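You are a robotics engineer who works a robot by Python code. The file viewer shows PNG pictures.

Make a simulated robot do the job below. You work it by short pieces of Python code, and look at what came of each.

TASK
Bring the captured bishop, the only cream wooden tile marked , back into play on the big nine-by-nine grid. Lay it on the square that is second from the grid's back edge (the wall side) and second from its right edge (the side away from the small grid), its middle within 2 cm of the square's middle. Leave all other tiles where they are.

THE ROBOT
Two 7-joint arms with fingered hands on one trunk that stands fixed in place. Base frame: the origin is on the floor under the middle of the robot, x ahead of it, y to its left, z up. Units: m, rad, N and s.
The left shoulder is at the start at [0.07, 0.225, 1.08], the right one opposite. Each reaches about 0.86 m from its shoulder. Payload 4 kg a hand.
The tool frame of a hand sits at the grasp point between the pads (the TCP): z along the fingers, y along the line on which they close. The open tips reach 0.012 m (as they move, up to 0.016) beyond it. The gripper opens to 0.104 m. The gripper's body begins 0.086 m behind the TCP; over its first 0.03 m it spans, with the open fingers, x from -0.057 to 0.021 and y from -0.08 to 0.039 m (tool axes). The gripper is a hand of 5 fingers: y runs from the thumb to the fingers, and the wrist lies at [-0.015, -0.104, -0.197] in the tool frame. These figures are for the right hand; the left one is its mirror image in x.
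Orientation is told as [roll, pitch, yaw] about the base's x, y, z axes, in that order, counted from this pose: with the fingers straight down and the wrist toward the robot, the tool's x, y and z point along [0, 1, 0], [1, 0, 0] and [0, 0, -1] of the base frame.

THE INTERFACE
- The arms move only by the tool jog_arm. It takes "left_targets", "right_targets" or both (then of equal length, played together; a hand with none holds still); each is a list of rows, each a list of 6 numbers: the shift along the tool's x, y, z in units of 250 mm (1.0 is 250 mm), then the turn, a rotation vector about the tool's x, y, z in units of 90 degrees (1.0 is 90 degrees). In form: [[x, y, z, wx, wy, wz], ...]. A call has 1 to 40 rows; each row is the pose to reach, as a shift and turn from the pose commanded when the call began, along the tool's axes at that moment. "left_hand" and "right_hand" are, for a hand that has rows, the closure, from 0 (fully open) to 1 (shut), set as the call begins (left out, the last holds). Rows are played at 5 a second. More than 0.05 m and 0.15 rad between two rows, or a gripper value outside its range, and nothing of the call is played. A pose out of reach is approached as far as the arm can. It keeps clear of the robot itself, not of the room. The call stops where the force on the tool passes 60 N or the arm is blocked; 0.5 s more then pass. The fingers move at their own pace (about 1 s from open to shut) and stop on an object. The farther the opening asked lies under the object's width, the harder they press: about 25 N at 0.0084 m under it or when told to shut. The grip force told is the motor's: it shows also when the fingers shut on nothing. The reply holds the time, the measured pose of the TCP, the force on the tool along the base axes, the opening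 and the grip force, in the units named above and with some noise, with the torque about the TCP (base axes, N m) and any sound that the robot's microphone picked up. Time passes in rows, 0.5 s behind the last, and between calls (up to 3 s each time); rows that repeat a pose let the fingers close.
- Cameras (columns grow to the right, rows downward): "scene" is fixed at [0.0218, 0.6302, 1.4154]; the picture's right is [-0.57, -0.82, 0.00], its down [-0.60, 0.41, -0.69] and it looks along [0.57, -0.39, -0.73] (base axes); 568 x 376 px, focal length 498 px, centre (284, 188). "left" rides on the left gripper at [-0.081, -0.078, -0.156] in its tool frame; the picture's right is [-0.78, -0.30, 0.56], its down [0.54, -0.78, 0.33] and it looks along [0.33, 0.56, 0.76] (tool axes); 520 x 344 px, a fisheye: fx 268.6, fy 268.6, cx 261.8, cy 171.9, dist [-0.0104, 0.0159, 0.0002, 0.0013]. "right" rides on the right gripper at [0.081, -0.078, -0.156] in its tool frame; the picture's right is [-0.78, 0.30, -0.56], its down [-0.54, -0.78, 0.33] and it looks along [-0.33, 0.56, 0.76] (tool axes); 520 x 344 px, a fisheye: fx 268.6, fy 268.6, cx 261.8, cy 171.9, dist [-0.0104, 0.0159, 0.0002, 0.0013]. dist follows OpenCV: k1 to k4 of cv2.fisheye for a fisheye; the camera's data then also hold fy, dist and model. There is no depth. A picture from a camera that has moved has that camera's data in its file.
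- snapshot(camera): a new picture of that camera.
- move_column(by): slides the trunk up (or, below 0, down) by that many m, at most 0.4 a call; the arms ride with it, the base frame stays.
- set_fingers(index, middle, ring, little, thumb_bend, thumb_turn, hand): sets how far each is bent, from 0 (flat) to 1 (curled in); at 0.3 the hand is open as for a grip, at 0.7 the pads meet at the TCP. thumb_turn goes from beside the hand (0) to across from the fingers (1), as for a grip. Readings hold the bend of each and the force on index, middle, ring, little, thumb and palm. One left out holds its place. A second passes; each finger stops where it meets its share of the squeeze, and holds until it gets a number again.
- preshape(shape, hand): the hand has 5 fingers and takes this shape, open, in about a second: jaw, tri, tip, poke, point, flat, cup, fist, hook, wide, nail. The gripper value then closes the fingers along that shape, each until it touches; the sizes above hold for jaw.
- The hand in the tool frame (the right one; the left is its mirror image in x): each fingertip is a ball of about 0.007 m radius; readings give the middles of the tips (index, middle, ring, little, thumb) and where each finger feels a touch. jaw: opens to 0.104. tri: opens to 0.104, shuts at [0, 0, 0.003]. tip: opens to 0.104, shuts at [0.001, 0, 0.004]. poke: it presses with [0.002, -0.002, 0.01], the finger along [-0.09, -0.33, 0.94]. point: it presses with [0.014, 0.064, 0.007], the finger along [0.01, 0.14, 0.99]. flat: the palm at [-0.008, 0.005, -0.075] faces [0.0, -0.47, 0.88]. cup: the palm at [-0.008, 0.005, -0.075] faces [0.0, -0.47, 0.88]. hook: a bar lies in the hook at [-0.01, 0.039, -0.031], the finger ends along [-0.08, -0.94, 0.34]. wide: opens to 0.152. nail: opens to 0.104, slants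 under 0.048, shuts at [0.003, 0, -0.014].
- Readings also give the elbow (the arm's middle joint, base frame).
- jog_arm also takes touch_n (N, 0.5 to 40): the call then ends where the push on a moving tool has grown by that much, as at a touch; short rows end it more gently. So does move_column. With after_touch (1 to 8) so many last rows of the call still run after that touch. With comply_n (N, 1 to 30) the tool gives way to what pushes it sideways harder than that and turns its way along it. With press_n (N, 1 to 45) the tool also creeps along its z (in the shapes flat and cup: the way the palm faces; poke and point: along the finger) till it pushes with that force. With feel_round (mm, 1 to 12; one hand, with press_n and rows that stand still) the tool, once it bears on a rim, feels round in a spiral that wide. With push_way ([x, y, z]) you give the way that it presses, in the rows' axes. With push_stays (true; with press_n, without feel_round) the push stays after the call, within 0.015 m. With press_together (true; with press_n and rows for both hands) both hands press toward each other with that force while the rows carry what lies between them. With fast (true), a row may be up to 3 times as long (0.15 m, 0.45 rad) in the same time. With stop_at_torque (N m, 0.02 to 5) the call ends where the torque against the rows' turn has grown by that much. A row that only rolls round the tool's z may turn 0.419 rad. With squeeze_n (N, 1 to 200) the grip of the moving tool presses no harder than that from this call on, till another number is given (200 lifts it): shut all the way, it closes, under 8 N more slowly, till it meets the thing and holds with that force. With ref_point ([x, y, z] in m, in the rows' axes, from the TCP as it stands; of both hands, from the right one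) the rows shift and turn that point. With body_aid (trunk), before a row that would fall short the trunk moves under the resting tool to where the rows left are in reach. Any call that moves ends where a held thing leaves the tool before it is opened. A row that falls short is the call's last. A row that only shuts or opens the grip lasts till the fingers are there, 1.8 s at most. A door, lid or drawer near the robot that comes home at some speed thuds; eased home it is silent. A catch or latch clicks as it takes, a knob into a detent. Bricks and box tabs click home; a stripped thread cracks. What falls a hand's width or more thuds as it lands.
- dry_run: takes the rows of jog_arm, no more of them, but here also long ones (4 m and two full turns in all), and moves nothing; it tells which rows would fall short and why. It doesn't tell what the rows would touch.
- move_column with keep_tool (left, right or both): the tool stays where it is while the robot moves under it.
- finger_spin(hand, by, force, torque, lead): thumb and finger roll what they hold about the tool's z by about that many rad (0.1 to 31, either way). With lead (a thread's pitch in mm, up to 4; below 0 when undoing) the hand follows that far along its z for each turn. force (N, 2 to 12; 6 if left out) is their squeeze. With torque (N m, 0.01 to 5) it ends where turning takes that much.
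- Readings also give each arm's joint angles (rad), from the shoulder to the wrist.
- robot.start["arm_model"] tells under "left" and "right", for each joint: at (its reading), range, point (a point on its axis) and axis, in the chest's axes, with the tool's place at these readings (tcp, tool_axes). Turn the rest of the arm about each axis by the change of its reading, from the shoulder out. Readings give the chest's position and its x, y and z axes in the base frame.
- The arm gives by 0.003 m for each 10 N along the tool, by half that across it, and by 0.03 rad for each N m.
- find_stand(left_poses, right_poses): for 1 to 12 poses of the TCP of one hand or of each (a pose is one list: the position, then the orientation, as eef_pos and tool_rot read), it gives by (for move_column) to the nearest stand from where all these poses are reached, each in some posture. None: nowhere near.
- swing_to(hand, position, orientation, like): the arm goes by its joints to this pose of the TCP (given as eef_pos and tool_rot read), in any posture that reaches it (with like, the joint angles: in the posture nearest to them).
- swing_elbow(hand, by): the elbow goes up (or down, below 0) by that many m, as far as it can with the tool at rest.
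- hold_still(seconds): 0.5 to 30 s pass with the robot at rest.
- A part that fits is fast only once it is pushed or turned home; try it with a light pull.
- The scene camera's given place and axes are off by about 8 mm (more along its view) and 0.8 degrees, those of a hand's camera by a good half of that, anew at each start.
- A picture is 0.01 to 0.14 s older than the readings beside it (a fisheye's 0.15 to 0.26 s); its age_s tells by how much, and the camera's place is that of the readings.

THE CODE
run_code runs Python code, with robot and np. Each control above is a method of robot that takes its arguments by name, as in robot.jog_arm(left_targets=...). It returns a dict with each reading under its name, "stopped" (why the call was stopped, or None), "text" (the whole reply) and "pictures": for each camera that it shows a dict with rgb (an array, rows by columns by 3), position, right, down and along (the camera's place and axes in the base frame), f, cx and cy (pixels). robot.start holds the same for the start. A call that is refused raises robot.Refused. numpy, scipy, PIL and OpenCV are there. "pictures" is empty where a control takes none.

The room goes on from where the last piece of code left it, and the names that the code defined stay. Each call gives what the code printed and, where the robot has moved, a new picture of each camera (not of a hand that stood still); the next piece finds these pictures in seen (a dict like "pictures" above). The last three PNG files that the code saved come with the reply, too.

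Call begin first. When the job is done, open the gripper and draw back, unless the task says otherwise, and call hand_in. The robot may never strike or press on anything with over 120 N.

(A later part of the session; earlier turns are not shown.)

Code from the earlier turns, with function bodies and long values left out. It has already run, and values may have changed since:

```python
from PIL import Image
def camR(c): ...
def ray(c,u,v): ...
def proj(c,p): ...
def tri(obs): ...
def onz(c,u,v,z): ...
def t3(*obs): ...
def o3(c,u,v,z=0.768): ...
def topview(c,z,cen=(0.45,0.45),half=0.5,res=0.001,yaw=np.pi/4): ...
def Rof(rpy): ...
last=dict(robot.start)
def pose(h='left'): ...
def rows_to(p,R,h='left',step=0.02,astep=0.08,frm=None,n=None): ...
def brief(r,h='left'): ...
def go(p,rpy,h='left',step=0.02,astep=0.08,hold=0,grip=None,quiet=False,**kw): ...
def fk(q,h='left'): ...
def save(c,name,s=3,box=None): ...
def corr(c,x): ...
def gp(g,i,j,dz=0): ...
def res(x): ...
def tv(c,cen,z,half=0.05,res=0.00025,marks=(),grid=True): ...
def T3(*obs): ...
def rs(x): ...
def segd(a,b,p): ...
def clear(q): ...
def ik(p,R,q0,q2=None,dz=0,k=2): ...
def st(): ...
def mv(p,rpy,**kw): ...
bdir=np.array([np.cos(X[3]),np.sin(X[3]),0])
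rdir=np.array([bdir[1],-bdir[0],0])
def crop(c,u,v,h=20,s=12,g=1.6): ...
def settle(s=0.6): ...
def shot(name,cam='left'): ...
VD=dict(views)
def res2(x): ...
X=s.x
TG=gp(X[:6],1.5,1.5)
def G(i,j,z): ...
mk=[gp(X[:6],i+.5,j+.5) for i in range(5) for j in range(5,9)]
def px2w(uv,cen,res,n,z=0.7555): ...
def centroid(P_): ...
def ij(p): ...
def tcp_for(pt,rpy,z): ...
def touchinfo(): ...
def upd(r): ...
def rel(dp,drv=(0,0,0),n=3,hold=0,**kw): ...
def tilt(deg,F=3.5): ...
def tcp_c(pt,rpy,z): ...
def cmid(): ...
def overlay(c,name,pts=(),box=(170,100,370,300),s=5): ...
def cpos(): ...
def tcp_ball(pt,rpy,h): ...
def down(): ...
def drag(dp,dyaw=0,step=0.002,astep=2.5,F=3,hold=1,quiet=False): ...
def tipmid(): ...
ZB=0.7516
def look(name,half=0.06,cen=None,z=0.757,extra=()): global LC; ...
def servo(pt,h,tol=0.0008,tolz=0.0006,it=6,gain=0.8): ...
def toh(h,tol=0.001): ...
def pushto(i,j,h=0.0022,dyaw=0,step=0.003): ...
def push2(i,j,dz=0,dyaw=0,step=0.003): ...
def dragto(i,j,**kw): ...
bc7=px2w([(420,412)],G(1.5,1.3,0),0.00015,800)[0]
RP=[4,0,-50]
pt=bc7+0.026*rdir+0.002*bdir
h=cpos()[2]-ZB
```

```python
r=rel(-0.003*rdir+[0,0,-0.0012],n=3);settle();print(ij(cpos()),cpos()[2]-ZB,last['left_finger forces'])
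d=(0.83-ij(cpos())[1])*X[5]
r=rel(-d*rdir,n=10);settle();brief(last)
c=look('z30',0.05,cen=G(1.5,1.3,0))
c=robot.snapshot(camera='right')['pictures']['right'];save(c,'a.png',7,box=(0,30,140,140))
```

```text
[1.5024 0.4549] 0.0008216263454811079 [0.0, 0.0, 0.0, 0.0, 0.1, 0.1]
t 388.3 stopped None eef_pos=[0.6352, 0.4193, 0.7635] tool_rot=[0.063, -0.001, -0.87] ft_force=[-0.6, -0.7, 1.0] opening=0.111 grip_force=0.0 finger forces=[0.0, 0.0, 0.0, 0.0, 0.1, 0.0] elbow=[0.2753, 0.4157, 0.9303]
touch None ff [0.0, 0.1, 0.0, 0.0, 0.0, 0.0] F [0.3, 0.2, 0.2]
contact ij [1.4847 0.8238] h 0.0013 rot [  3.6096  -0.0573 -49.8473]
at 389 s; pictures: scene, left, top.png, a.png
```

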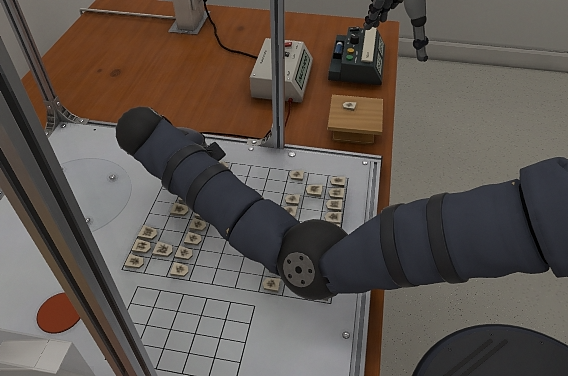

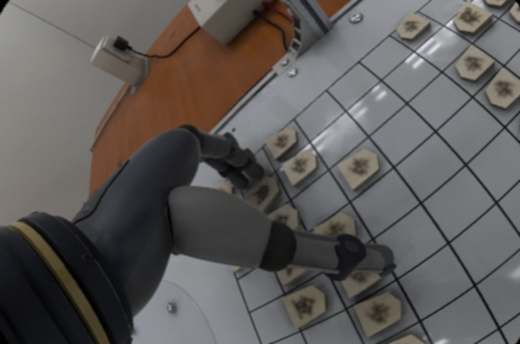

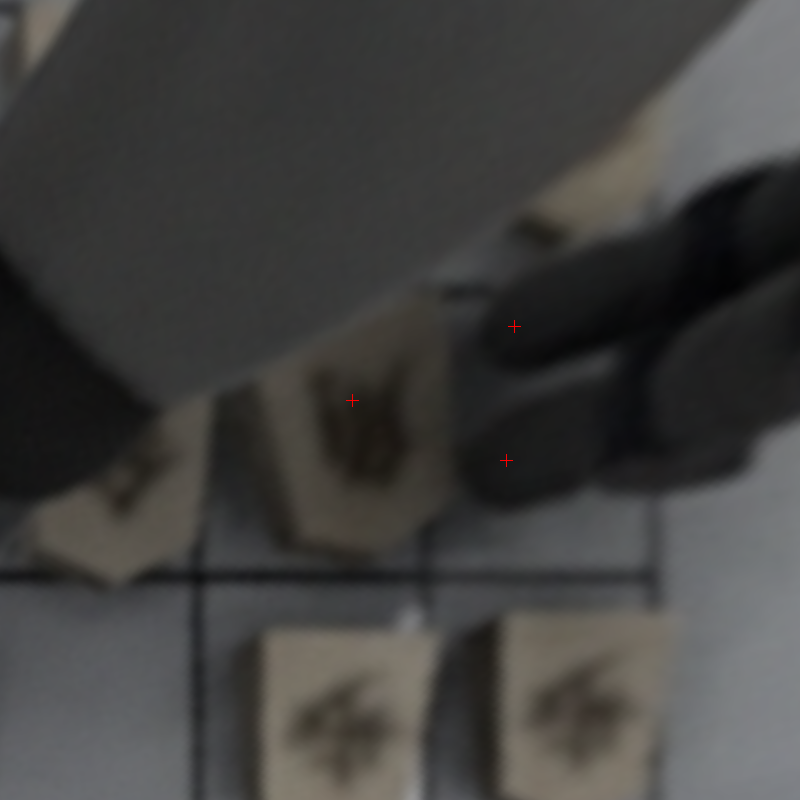

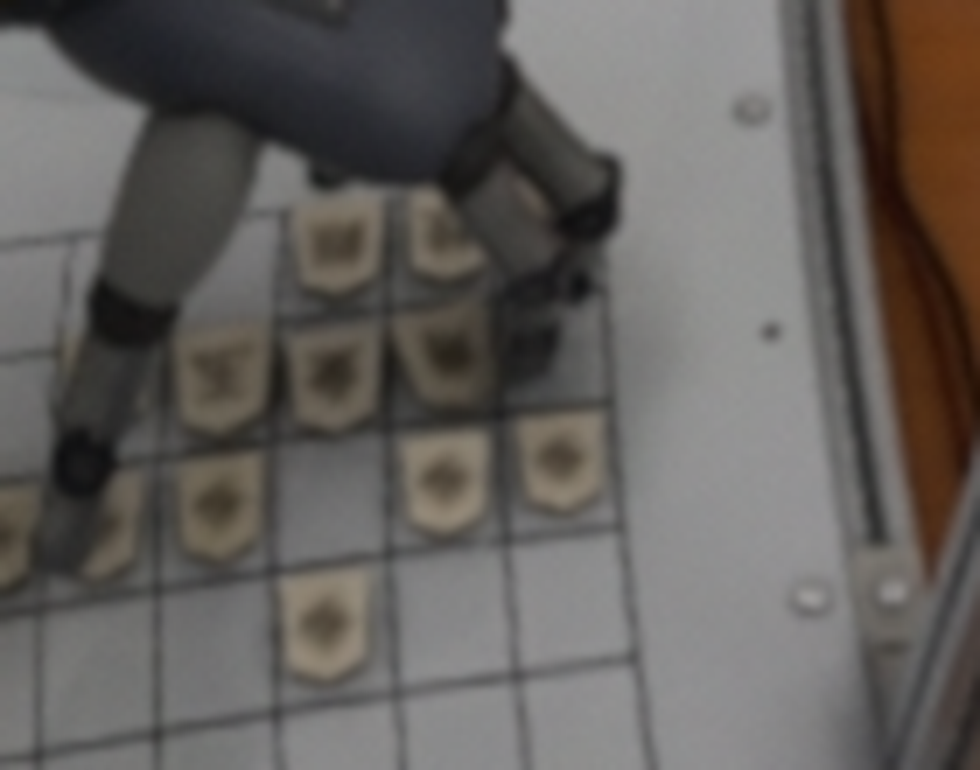

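```python
r=rel(-0.002*rdir,n=3);settle();print(ij(cpos()),cpos()[2]-ZB)
r=rel(0.008*rdir+[0,0,0.002],n=4);r=rel([0,0,0.014],n=3);r=rel([0,0,0.025],n=3);settle()
r=mv(tcp_ball(G(0.0,2.5,0),[0,0,-5],0.80),[0,0,-5],step=0.012,astep=0.1);st()
c=look('z31',0.07,cen=TG);save(c,'a.png',3)
```

```text
[1.4622 0.8854] -0.0008783736545189269
t 396.1 stopped None eef_pos=[0.6266, 0.4623, 0.8119] tool_rot=[0.006, -0.005, -0.091] ft_force=[0.6, -0.1, 0.7] opening=0.111 grip_force=0.0 finger forces=[0.0, 0.0, 0.0, 0.1, 0.0, 0.0] elbow=[0.2333, 0.4356, 0.9143]
q [ 0.611  0.689 -0.056  1.302  0.77  -1.299 -0.222] clear 0.208 chest [0.0012, 0.0008, 1.1113] tips [-0.0056, 0.0438, 0.0046] [-0.065, -0.065, -0.0194]
touch None ff [0.0, 0.1, 0.0, 0.0, 0.0, 0.0] F [1.1, -0.2, 0.5]
contact ij [0.005  2.4541] h 0.0494 rot [ 0.2292 -0.2865 -5.2139]
at 397 s; pictures: scene, left, top.png, a.png
```

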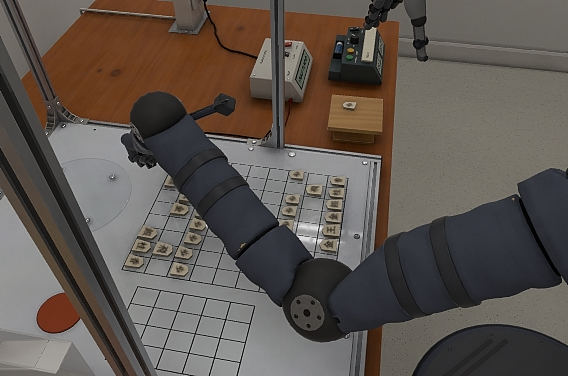

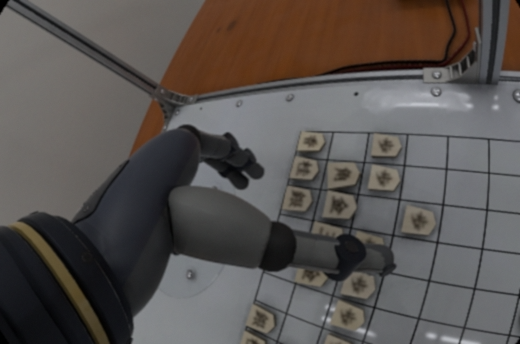

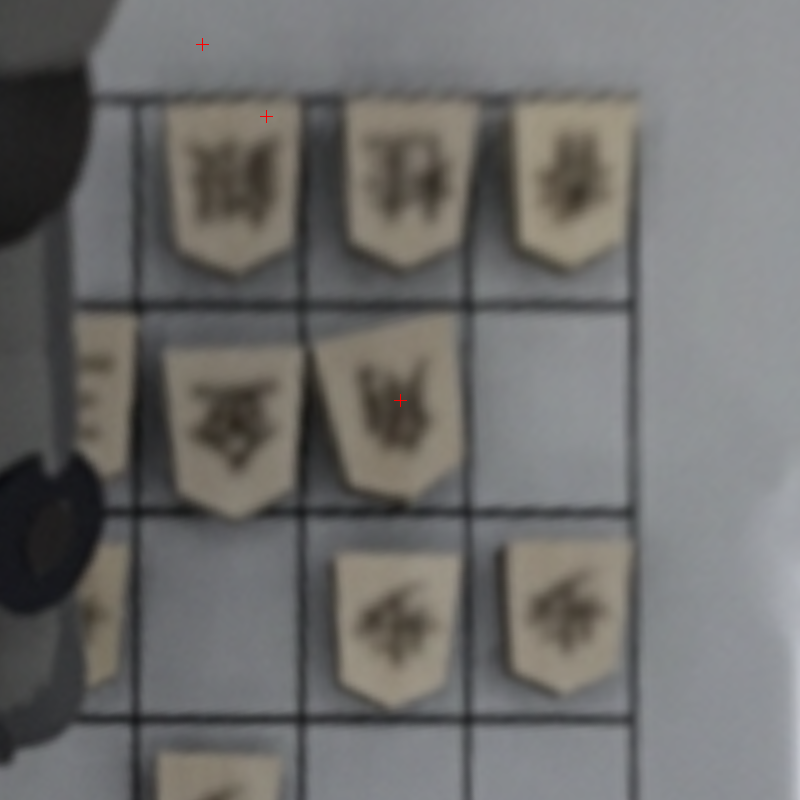

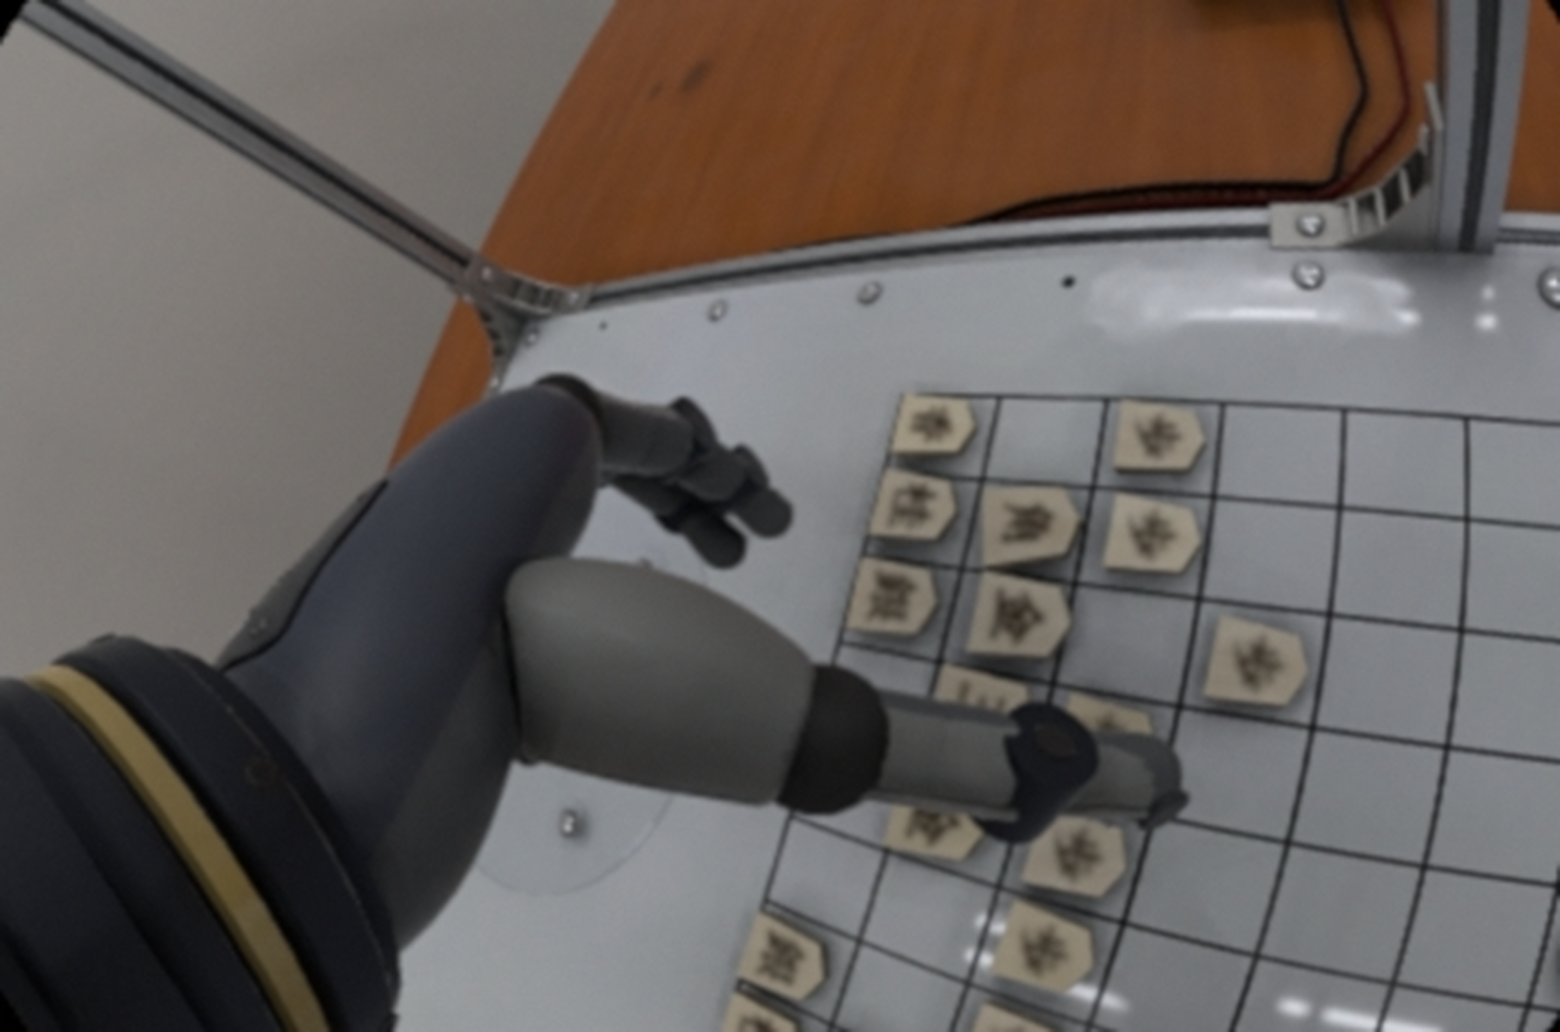

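```python
r=mv([0.55,0.50,0.83],[0,0,10],step=0.015)
r=upd(robot.preshape(shape='point',hand='left'));settle(2.0);print(last['left_fingertips'])
TM=np.array([-0.0137,0.0633,0.0])
r=mv([0.48,0.56,0.815],[0,0,30],step=0.015);st()
c=shot('q1')
cen=G(2.0,7.3,0)
Image.fromarray(np.hstack([tv(VD[n],cen,0.7555,half=0.075,res=0.00025,marks=mk) for n in('v2','q1')])).save('top.png')
```

```text
t 398.3 stopped None eef_pos=[0.5499, 0.5023, 0.8312] tool_rot=[-0.006, 0.0, 0.18] ft_force=[-0.8, 0.2, -0.3] opening=0.111 grip_force=0.0 finger forces=[0.0, 0.0, 0.0, 0.1, 0.1, 0.0] elbow=[0.1628, 0.4629, 0.9009]
[[-0.0138, 0.0637, -0.0005], [0.0098, -0.0068, -0.0572], [0.0245, -0.0104, -0.0627], [0.038, -0.009, -0.0674], [-0.0182, 0.0308, -0.027]]
t 403.6 stopped None eef_pos=[0.48, 0.5576, 0.8145] tool_rot=[0.001, -0.006, 0.522] ft_force=[-0.1, -0.2, 0.7] opening=0.0 grip_force=0.1 finger forces=[0.1, 0.0, 0.0, 0.0, 0.0, 0.1] elbow=[0.1019, 0.461, 0.8839]
q [ 0.061  0.784  0.386  1.761  0.555 -1.424  0.339] clear 0.149 chest [0.0011, 0.0009, 1.1112] tips [-0.0138, 0.0637, -0.0005] [-0.0182, 0.0308, -0.027]
at 404 s; pictures: scene, left, top.png
```

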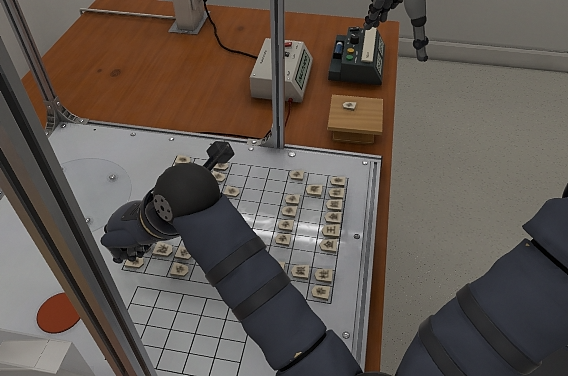

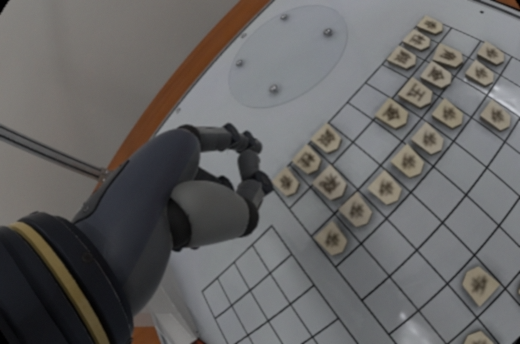

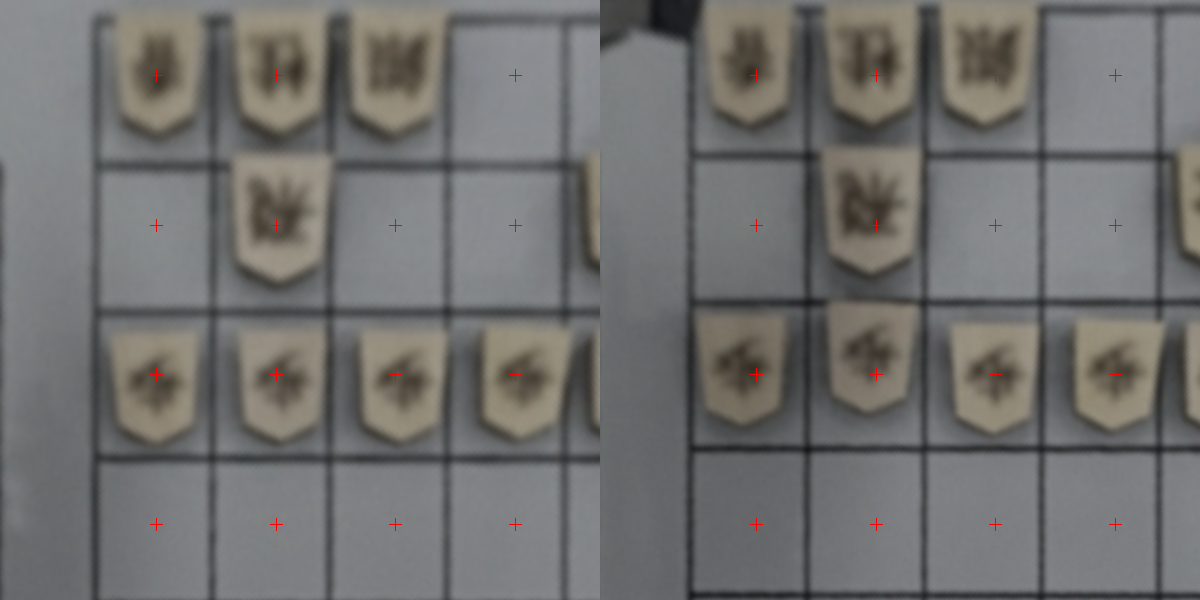

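```python
pp=px2w([(271,353)],cen,0.00025,600)[0]-0.001*bdir+0.001*rdir;print(ij(pp))
RP=[0,-10,15]
r=mv(tcp_ball(pp,RP,0.78),RP,step=0.012);settle();st()
r=mv(tcp_ball(pp,RP,0.765),RP,step=0.005);settle();print(cpos()-pp)
c=look('q2',0.05,cen=pp)
```

```text
[2.3915 7.5045]
t 406.0 stopped None eef_pos=[0.4371, 0.5025, 0.7749] tool_rot=[-0.003, -0.172, 0.263] ft_force=[-1.1, -0.6, 0.4] opening=0.0 grip_force=0.1 finger forces=[0.0, 0.0, 0.0, 0.1, 0.1, 0.0] elbow=[0.0076, 0.4242, 0.8556]
q [-0.286  0.618  0.538  1.993  0.642 -1.127  0.115] clear 0.173 chest [0.0013, 0.0008, 1.1112] tips [-0.0138, 0.0637, -0.0005] [-0.0182, 0.0308, -0.027]
t 407.4 stopped None eef_pos=[0.4377, 0.5041, 0.7621] tool_rot=[0.001, -0.177, 0.263] ft_force=[-0.5, -0.2, -0.3] opening=0.0 grip_force=0.0 finger forces=[0.1, 0.0, 0.0, 0.0, 0.1, 0.0] elbow=[0.0096, 0.4205, 0.8495]
[0.0003 0.0017 0.0108]
touch None ff [0.0, 0.0, 0.0, 0.0, 0.0, 0.1] F [0.4, 0.4, -0.7]
contact ij [2.3551 7.5378] h 0.0147 rot [  0.0573 -10.1414  15.0688]
at 409 s; pictures: scene, left, top.png
```

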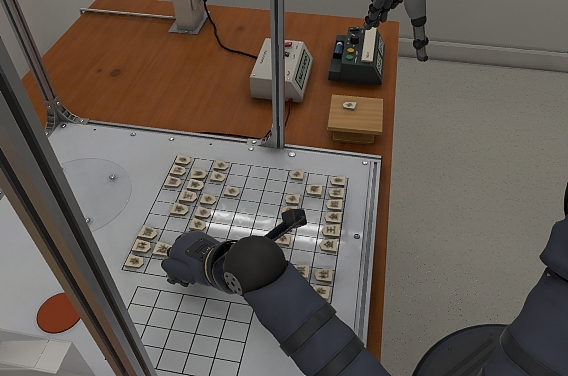

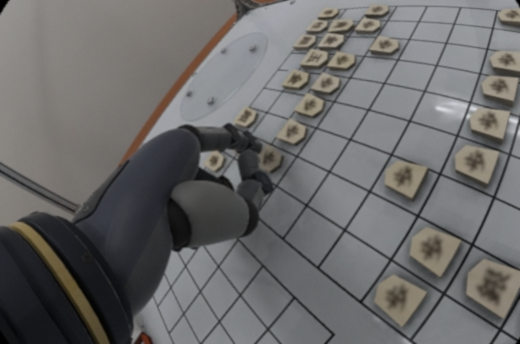

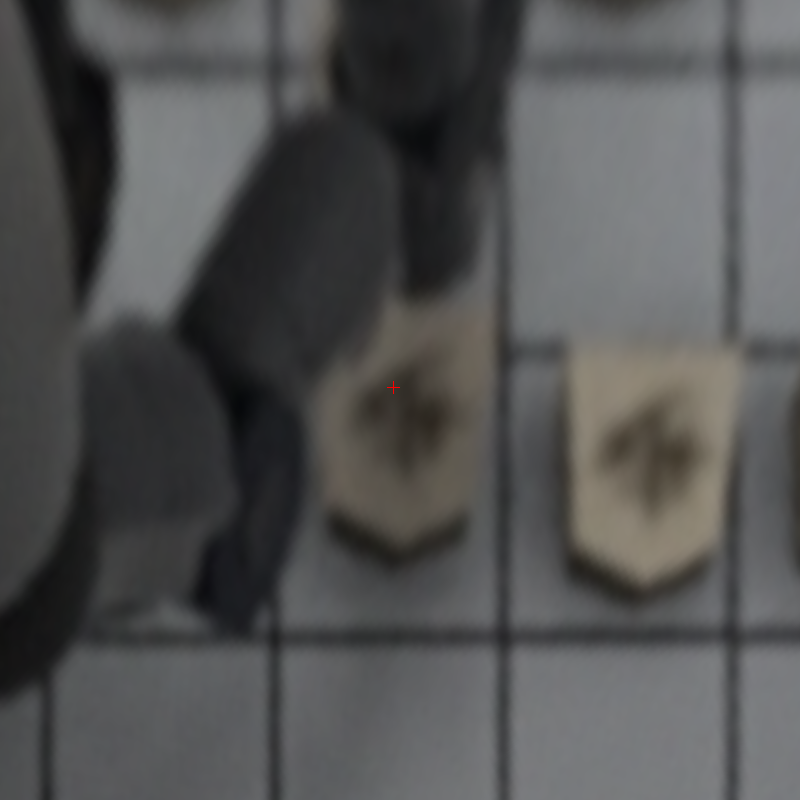

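```python
r=rel([0,0,-0.006],n=3);r=rel([0,0,0],n=1,hold=10,press_n=2.5,push_way=down());brief(r);touchinfo();settle();p0=cpos();print(ij(p0))
if last['left_finger forces'][0]>0.7: r=drag(-0.005*bdir,F=2.5,step=0.001)
settle();print(ij(cpos()))
r=rel([0,0,0.006],n=4);r=rel([0,0,0.02],n=4);settle()
r=mv([0.48,0.56,0.815],[0,0,30],step=0.015);st()
c=shot('q3')
Image.fromarray(np.hstack([tv(VD[n],cen,0.7555,half=0.075,res=0.00025,marks=mk) for n in('v2','q3')])).save('top.png')
```

```text
t 412.2 stopped None eef_pos=[0.4364, 0.503, 0.7498] tool_rot=[0.002, -0.181, 0.264] ft_force=[0.2, 0.0, 2.1] opening=0.0 grip_force=0.0 finger forces=[2.5, 0.0, 0.0, 0.0, 0.1, 0.0] elbow=[0.0081, 0.4135, 0.8461]
touch [[-0.0139, 0.0636, 0.0054], None, None, None, None] ff [2.5, 0.0, 0.0, 0.0, 0.1, 0.0] F [0.2, 0.0, 2.1]
[2.4023 7.5328]
t 414.2 stopped None eef_pos=[0.4333, 0.4999, 0.7492] tool_rot=[0.002, -0.181, 0.264] ft_force=[0.2, -0.3, 2.2] opening=0.0 grip_force=0.1 finger forces=[2.4, 0.0, 0.0, 0.0, 0.1, 0.0] elbow=[0.0032, 0.4116, 0.8456]
touch [[-0.0139, 0.0625, 0.0055], None, None, None, None] ff [2.4, 0.0, 0.0, 0.0, 0.1, 0.0] F [0.2, -0.3, 2.2]
[2.5176 7.5345]
t 419.7 stopped None eef_pos=[0.4794, 0.5611, 0.8164] tool_rot=[-0.003, -0.005, 0.52] ft_force=[0.2, -0.5, 0.6] opening=0.0961 grip_force=0.1 finger forces=[0.1, 0.0, 0.0, 0.0, 0.0, 0.0] elbow=[0.1035, 0.466, 0.8882]
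q [ 0.066  0.792  0.386  1.749  0.564 -1.422  0.333] clear 0.146 chest [0.0013, 0.0009, 1.1112] tips [-0.0138, 0.0637, -0.0005] [-0.0182, 0.0308, -0.027]
at 420 s; pictures: scene, left, top.png
```

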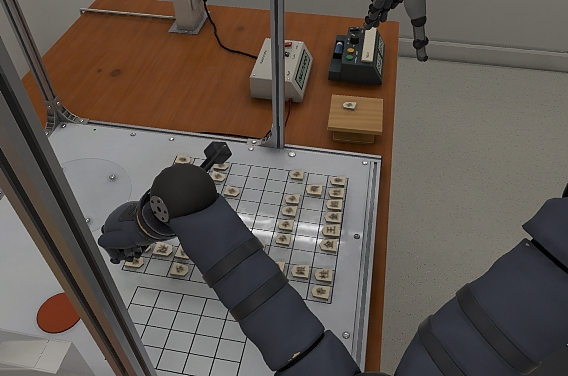

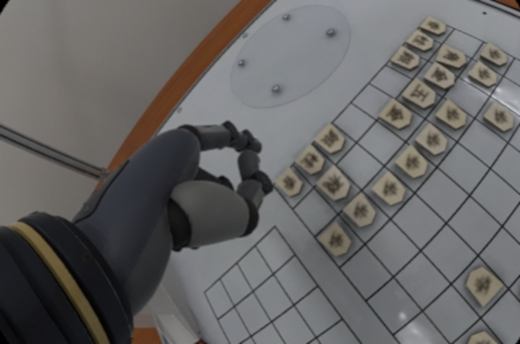

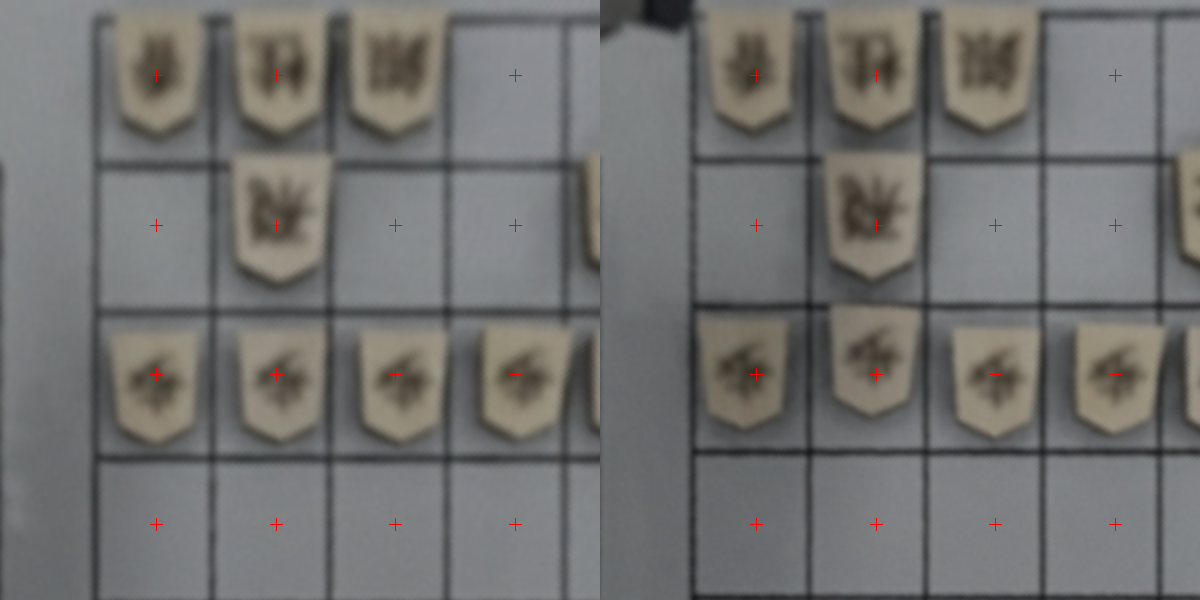

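```python
r=upd(robot.preshape(shape='tip',hand='left'));settle(1.0)
r=upd(robot.jog_arm(left_targets=[[0]*6]*6,left_hand=0.98));settle(2.0);print(last['left_fingertips'],last['left_opening'])
TM=(np.array(last['left_fingertips'][0])+np.array(last['left_fingertips'][4]))/2
pp=px2w([(273,356)],cen,0.00025,600)[0]+0.0005*rdir
RP=[0,-0.5,42]
r=mv(tcp_ball(pp,RP,0.78),RP,step=0.012);settle();st()
r=mv(tcp_ball(pp,RP,0.762),RP,step=0.005);settle();print(cpos()-pp)
c=shot('q4');p,R=pose();print(last['left_fingertips'])
Image.fromarray(tv(c,pp,0.7555,half=0.05,res=0.000125,marks=[p+R@np.array(last['left_fingertips'][k]) for k in(0,4)])).save('top.png')
```

```text
[[-0.0002, 0.0084, 0.0043], [0.0099, -0.0037, -0.0468], [0.0247, -0.0072, -0.0552], [0.0356, -0.0076, -0.0619], [0.0004, -0.0089, 0.0033]] 0.0023
t 430.5 stopped None eef_pos=[0.5053, 0.5071, 0.7888] tool_rot=[0.002, -0.01, 0.736] ft_force=[0.7, 0.4, -1.0] opening=0.0023 grip_force=0.0 finger forces=[0.0, 0.1, 0.0, 0.1, 0.0, 0.0] elbow=[0.1316, 0.4307, 0.8591]
q [ 0.168  0.663  0.192  1.799  0.264 -1.52   0.635] clear 0.2 chest [0.0012, 0.0008, 1.1112] tips [-0.0002, 0.0084, 0.0043] [0.0004, -0.0089, 0.0033]
t 432.2 stopped None eef_pos=[0.4986, 0.5027, 0.7744] tool_rot=[0.003, -0.007, 0.732] ft_force=[-0.3, 0.4, 0.2] opening=0.0023 grip_force=0.0 finger forces=[0.1, 0.1, 0.0, 0.0, 0.0, 0.0] elbow=[0.1222, 0.4293, 0.8553]
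[-0.0027 -0.0029  0.0085]
[[-0.0002, 0.0084, 0.0043], [0.0099, -0.0037, -0.0468], [0.0247, -0.0072, -0.0552], [0.0356, -0.0076, -0.0619], [0.0004, -0.0089, 0.0033]]
at 433 s; pictures: scene, left, top.png
```

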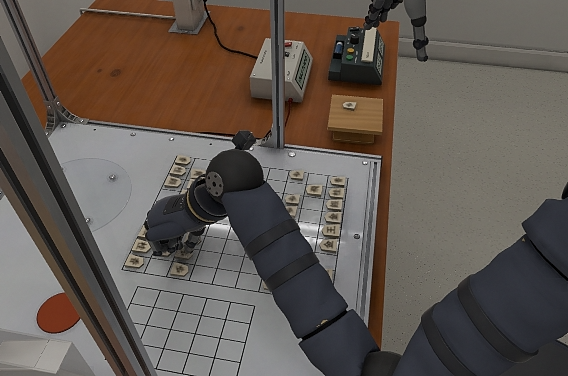

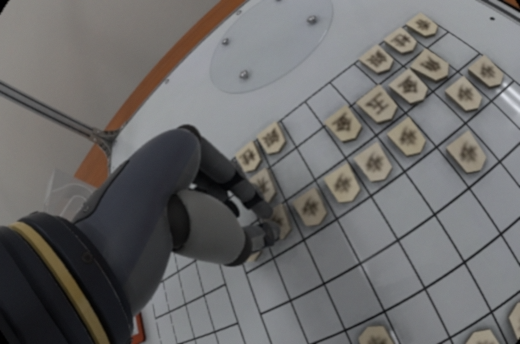

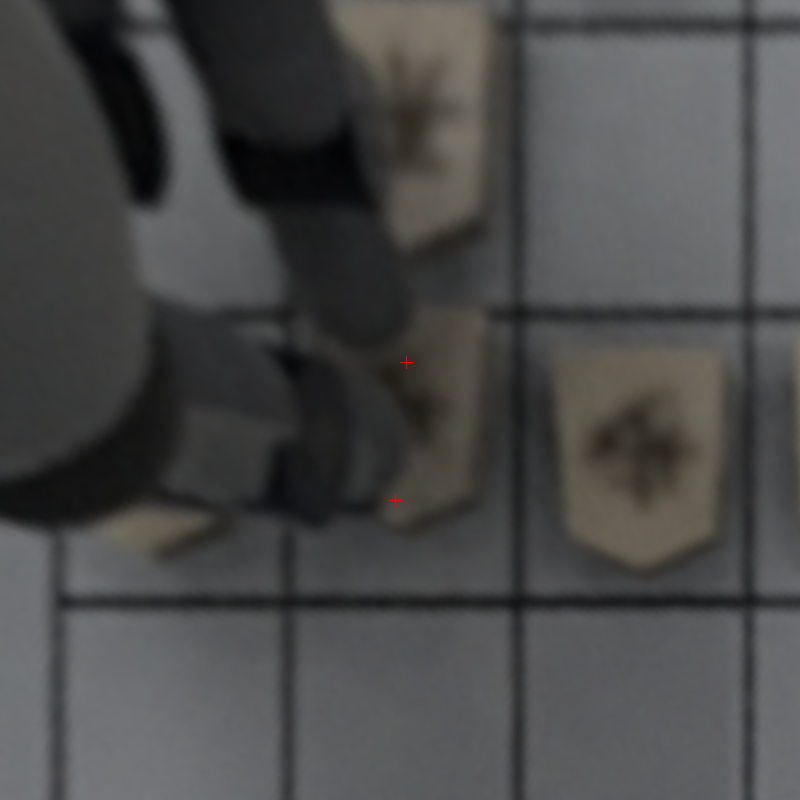

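```python
r=rel(0.0028*bdir+[0,0,-0.004],n=3);settle();print((cpos()-pp)@bdir,(cpos()-pp)@rdir,cpos()[2])
r=rel([0,0,0],n=1,hold=8,press_n=3);brief(r);touchinfo();settle();p0=cpos();print((p0-pp)@bdir)
r=rel(-0.005*bdir,n=5,hold=1,press_n=3);brief(r);touchinfo();settle();print((cpos()-p0)@bdir)
c=shot('q5');p,R=pose()
Image.fromarray(tv(c,pp,0.7555,half=0.05,res=0.000125,marks=[p+R@np.array(last['left_fingertips'][k]) for k in(0,4)])).save('top.png')
```

```text
-2.6308319353714412e-05 -0.0006607539459216213 0.7587986602056797
t 437.3 stopped None eef_pos=[0.5009, 0.5053, 0.7669] tool_rot=[0.001, -0.012, 0.733] ft_force=[-0.3, -0.1, 2.5] opening=0.0008 grip_force=0.1 finger forces=[2.2, 0.1, 0.1, 0.0, 0.0, 0.0] elbow=[0.1225, 0.4263, 0.8547]
touch [[-0.0014, 0.0085, 0.0113], None, None, None, None] ff [2.2, 0.1, 0.1, 0.0, 0.0, 0.0] F [-0.3, -0.1, 2.5]
0.00012750228961071566
t 439.3 stopped None eef_pos=[0.4979, 0.5022, 0.7676] tool_rot=[0.003, -0.01, 0.733] ft_force=[-0.5, 0.5, 2.4] opening=0.0017 grip_force=0.0 finger forces=[2.6, 0.0, 0.1, 0.1, 0.1, 0.0] elbow=[0.1191, 0.4286, 0.8538]
touch [[-0.0013, 0.0086, 0.0113], None, None, None, None] ff [2.6, 0.0, 0.1, 0.1, 0.1, 0.0] F [-0.5, 0.5, 2.4]
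-0.005159877348304528
at 441 s; pictures: scene, left, top.png
```

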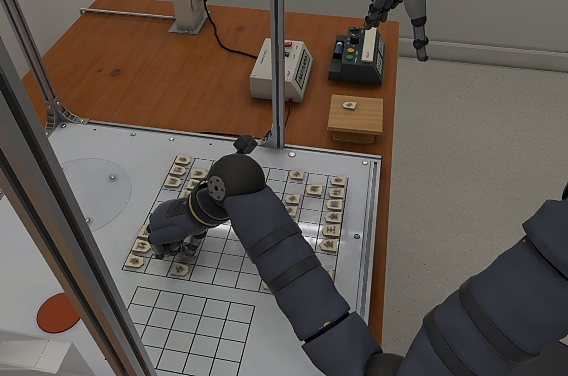

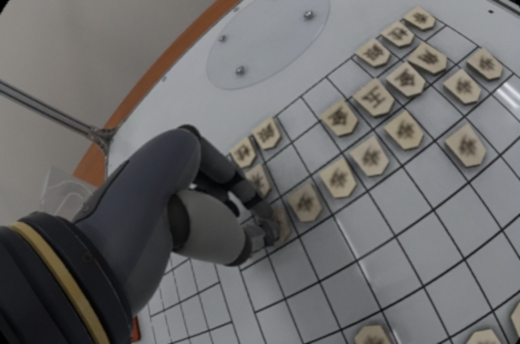

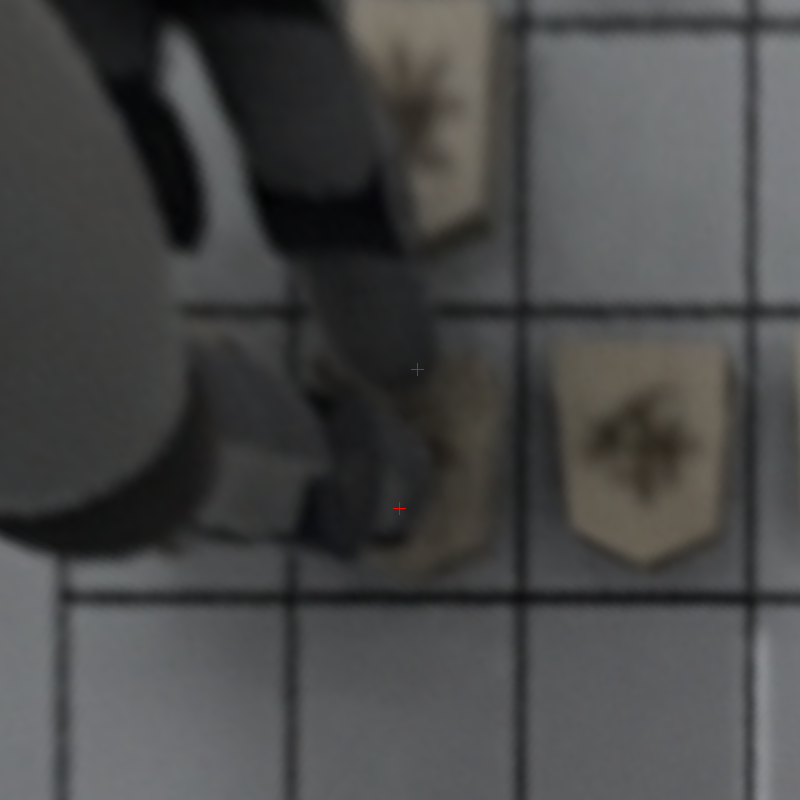

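```python
r=rel([0,0,0.006],n=4);r=rel([0,0,0.05],n=5);settle()
r=mv([0.49,0.48,0.86],[0,0,15],step=0.015);st()
r=upd(robot.preshape(shape='jaw',hand='left'));settle(1.0)
r=mv([0.52,0.44,0.86],[0,0,0],step=0.015);st();c3=shot('f3')
r=mv([0.37,0.49,0.86],[0,0,5],step=0.015);st();c1=shot('f1')
cen=G(4.5,5,0)
Image.fromarray(np.hstack([tv(VD[n],cen,0.755,half=0.2,res=0.0005) for n in('v1','f1')])).save('top.png')
Image.fromarray(np.hstack([tv(VD[n],TG,0.7565,half=0.075,res=0.00025,marks=[TG]) for n in('v3','f3')])).save('a.png')
print(last['left_opening'])
```

```text
t 445.6 stopped None eef_pos=[0.4908, 0.4798, 0.8606] tool_rot=[0.003, -0.004, 0.261] ft_force=[0.2, 0.0, -0.2] opening=0.0001 grip_force=0.1 finger forces=[0.1, 0.0, 0.0, 0.1, 0.0, 0.0] elbow=[0.1233, 0.4605, 0.8889]
q [ 0.157  0.787  0.312  1.918  0.674 -1.562  0.248] clear 0.17 chest [0.0013, 0.0007, 1.1112] tips [-0.0018, 0.009, 0.0036] [0.0004, -0.0089, 0.003]
t 448.6 stopped None eef_pos=[0.5191, 0.4396, 0.8602] tool_rot=[0.001, 0.004, 0.006] ft_force=[-0.1, -0.2, 0.0] opening=0.1032 grip_force=0.0 finger forces=[0.0, 0.0, 0.1, 0.1, 0.0, 0.0] elbow=[0.1482, 0.4612, 0.897]
q [ 0.271  0.789  0.183  1.852  0.796 -1.524  0.077] clear 0.177 chest [0.0015, 0.0008, 1.1112] tips [-0.006, 0.0543, 0.0037] [0.0002, -0.0601, 0.002]
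t 451.8 stopped None eef_pos=[0.3681, 0.4922, 0.8577] tool_rot=[-0.001, -0.005, 0.087] ft_force=[0.2, 0.5, -0.2] opening=0.1032 grip_force=0.1 finger forces=[0.0, 0.0, 0.0, 0.0, 0.0, 0.0] elbow=[0.0188, 0.441, 0.8705]
q [-0.264  0.684  0.803  2.154  0.942 -1.599 -0.052] clear 0.152 chest [0.0009, 0.0009, 1.1112] tips [-0.006, 0.0543, 0.0037] [0.0002, -0.0601, 0.002]
0.1032
at 452 s; pictures: scene, left, top.png, a.png
```

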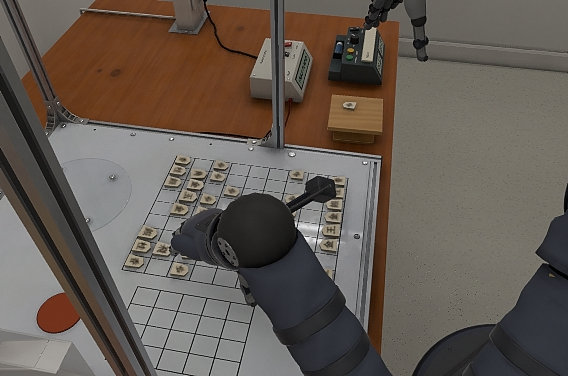

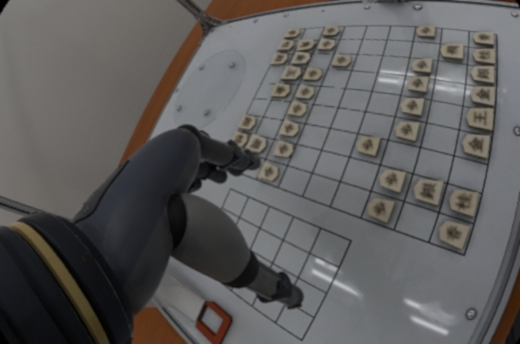

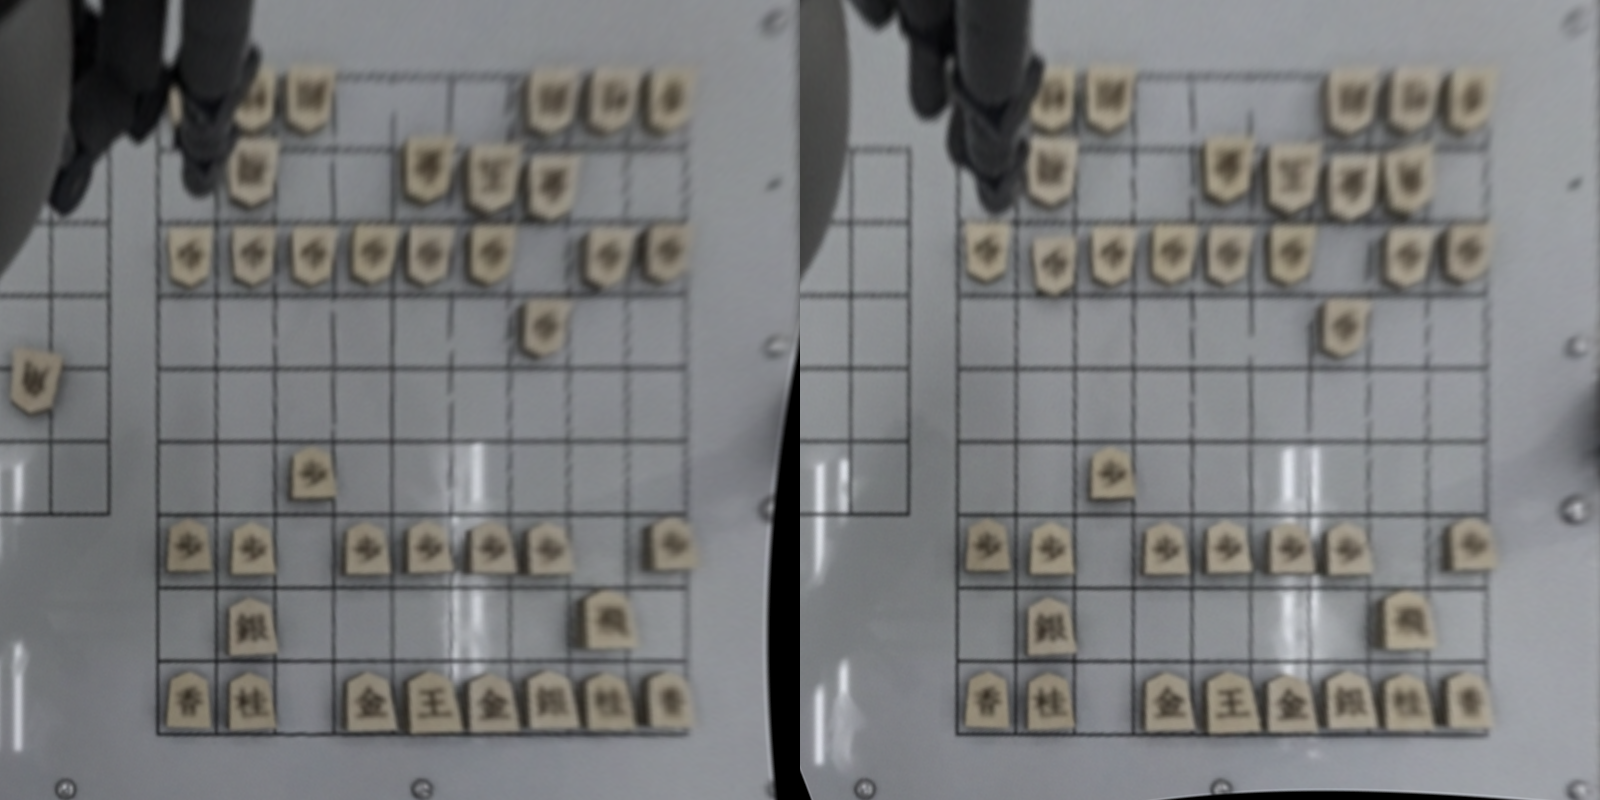

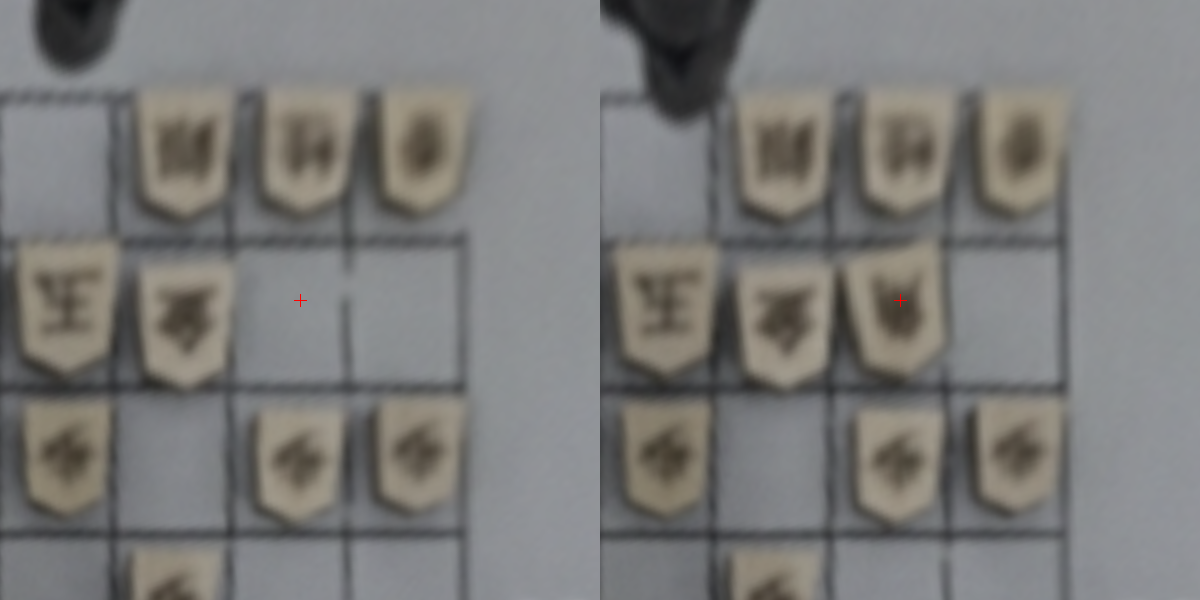

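```python
r=mv([0.34,0.49,0.92],[0,0,5],step=0.015);settle(2.0);brief(last);st()
c=robot.snapshot(camera='scene')['pictures']['scene'];save(c,'a.png',3)
```

```text
t 454.0 stopped None eef_pos=[0.3389, 0.486, 0.9228] tool_rot=[-0.004, 0.0, 0.086] ft_force=[-0.6, -0.8, -0.2] opening=0.1032 grip_force=0.1 finger forces=[0.1, 0.1, 0.0, 0.0, 0.0, 0.1] elbow=[0.0165, 0.4728, 0.8991]
t 456.0 stopped None eef_pos=[0.3387, 0.486, 0.9228] tool_rot=[-0.004, 0.001, 0.086] ft_force=[0.3, 0.6, -0.2] opening=0.1032 grip_force=0.1 finger forces=[0.0, 0.0, 0.1, 0.0, 0.0, 0.0] elbow=[0.0165, 0.4728, 0.8991]
q [-0.293  0.798  0.976  2.241  1.119 -1.749  0.054] clear 0.151 chest [0.0001, 0.0004, 1.1107] tips [-0.006, 0.0543, 0.0037] [0.0002, -0.0601, 0.002]
at 456 s; pictures: scene, left, a.png
```

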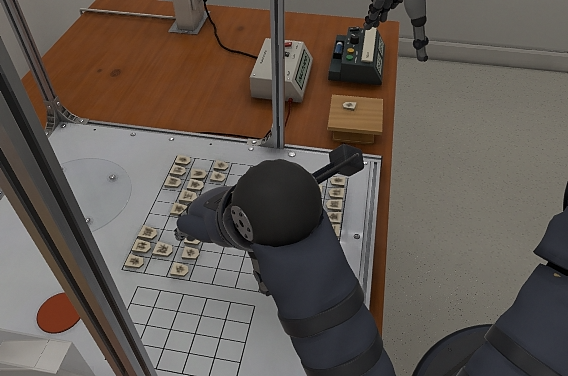

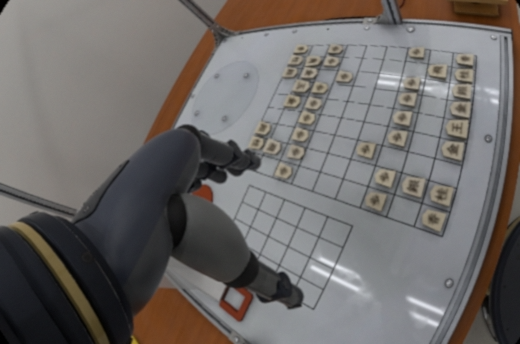

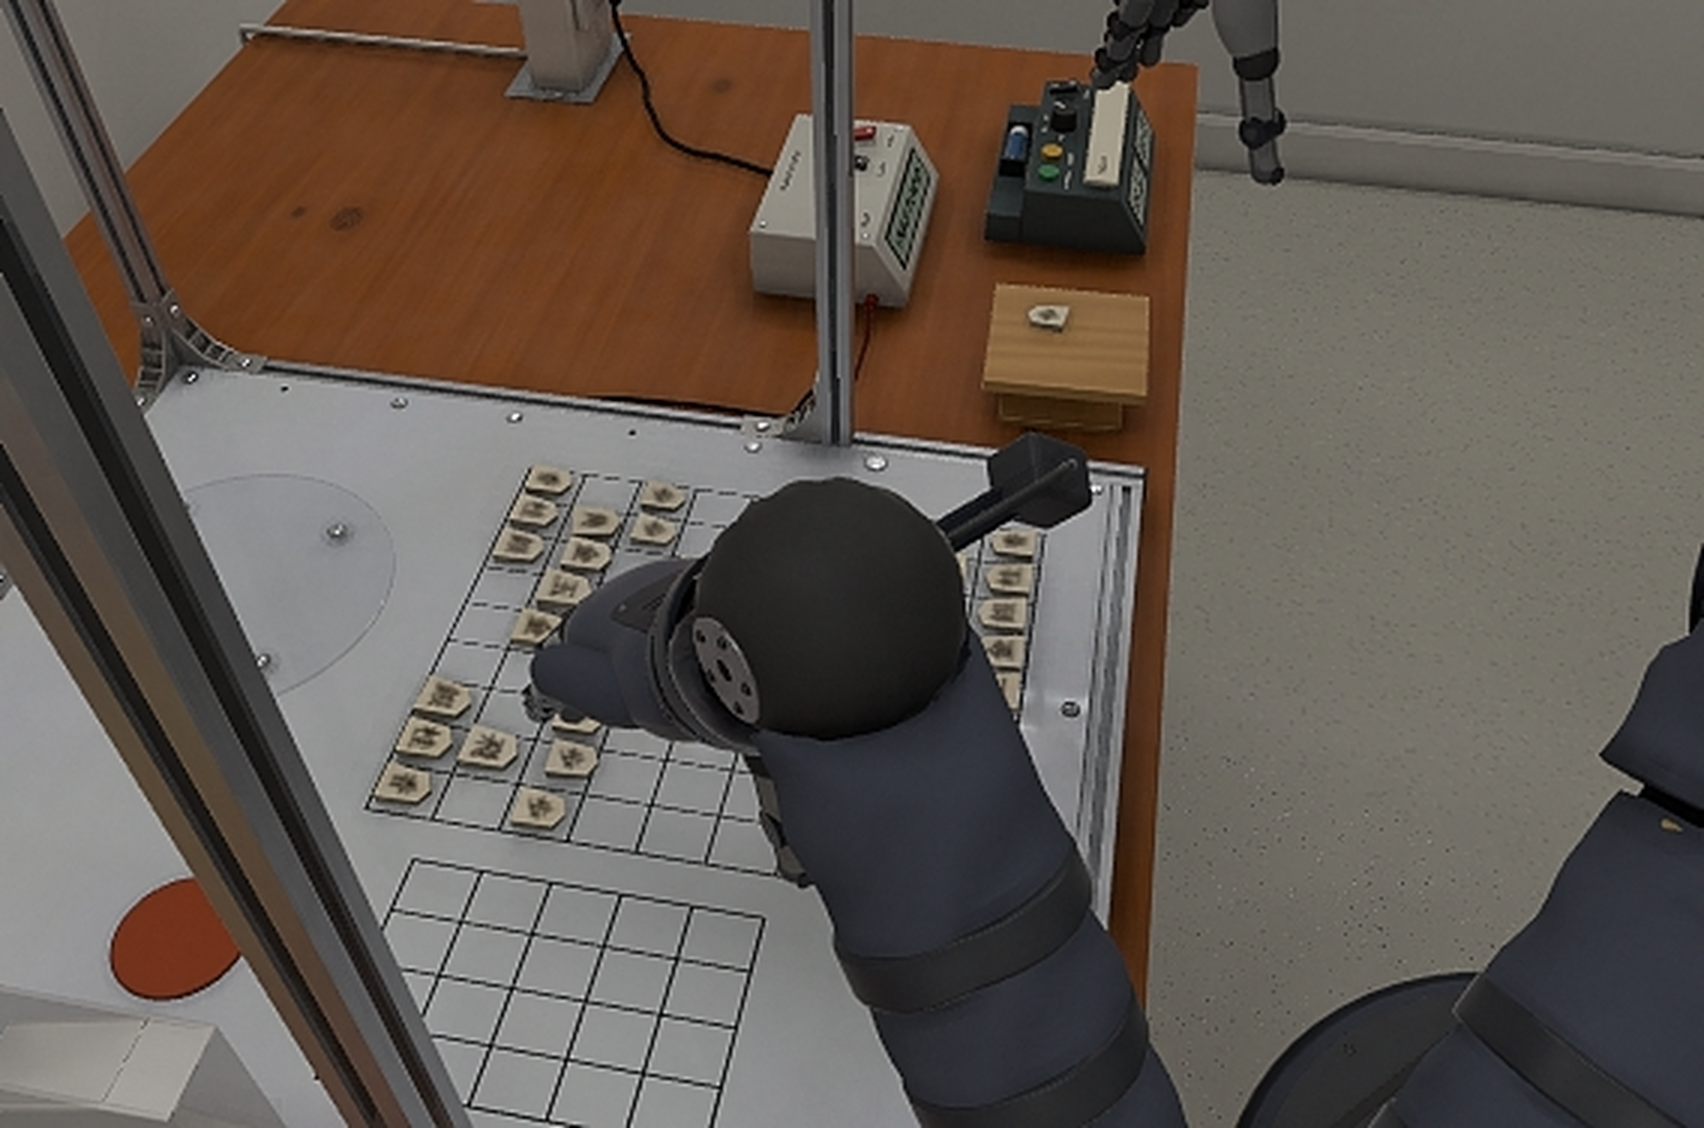

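Request:
hand_in()

```text
Handed in.
```

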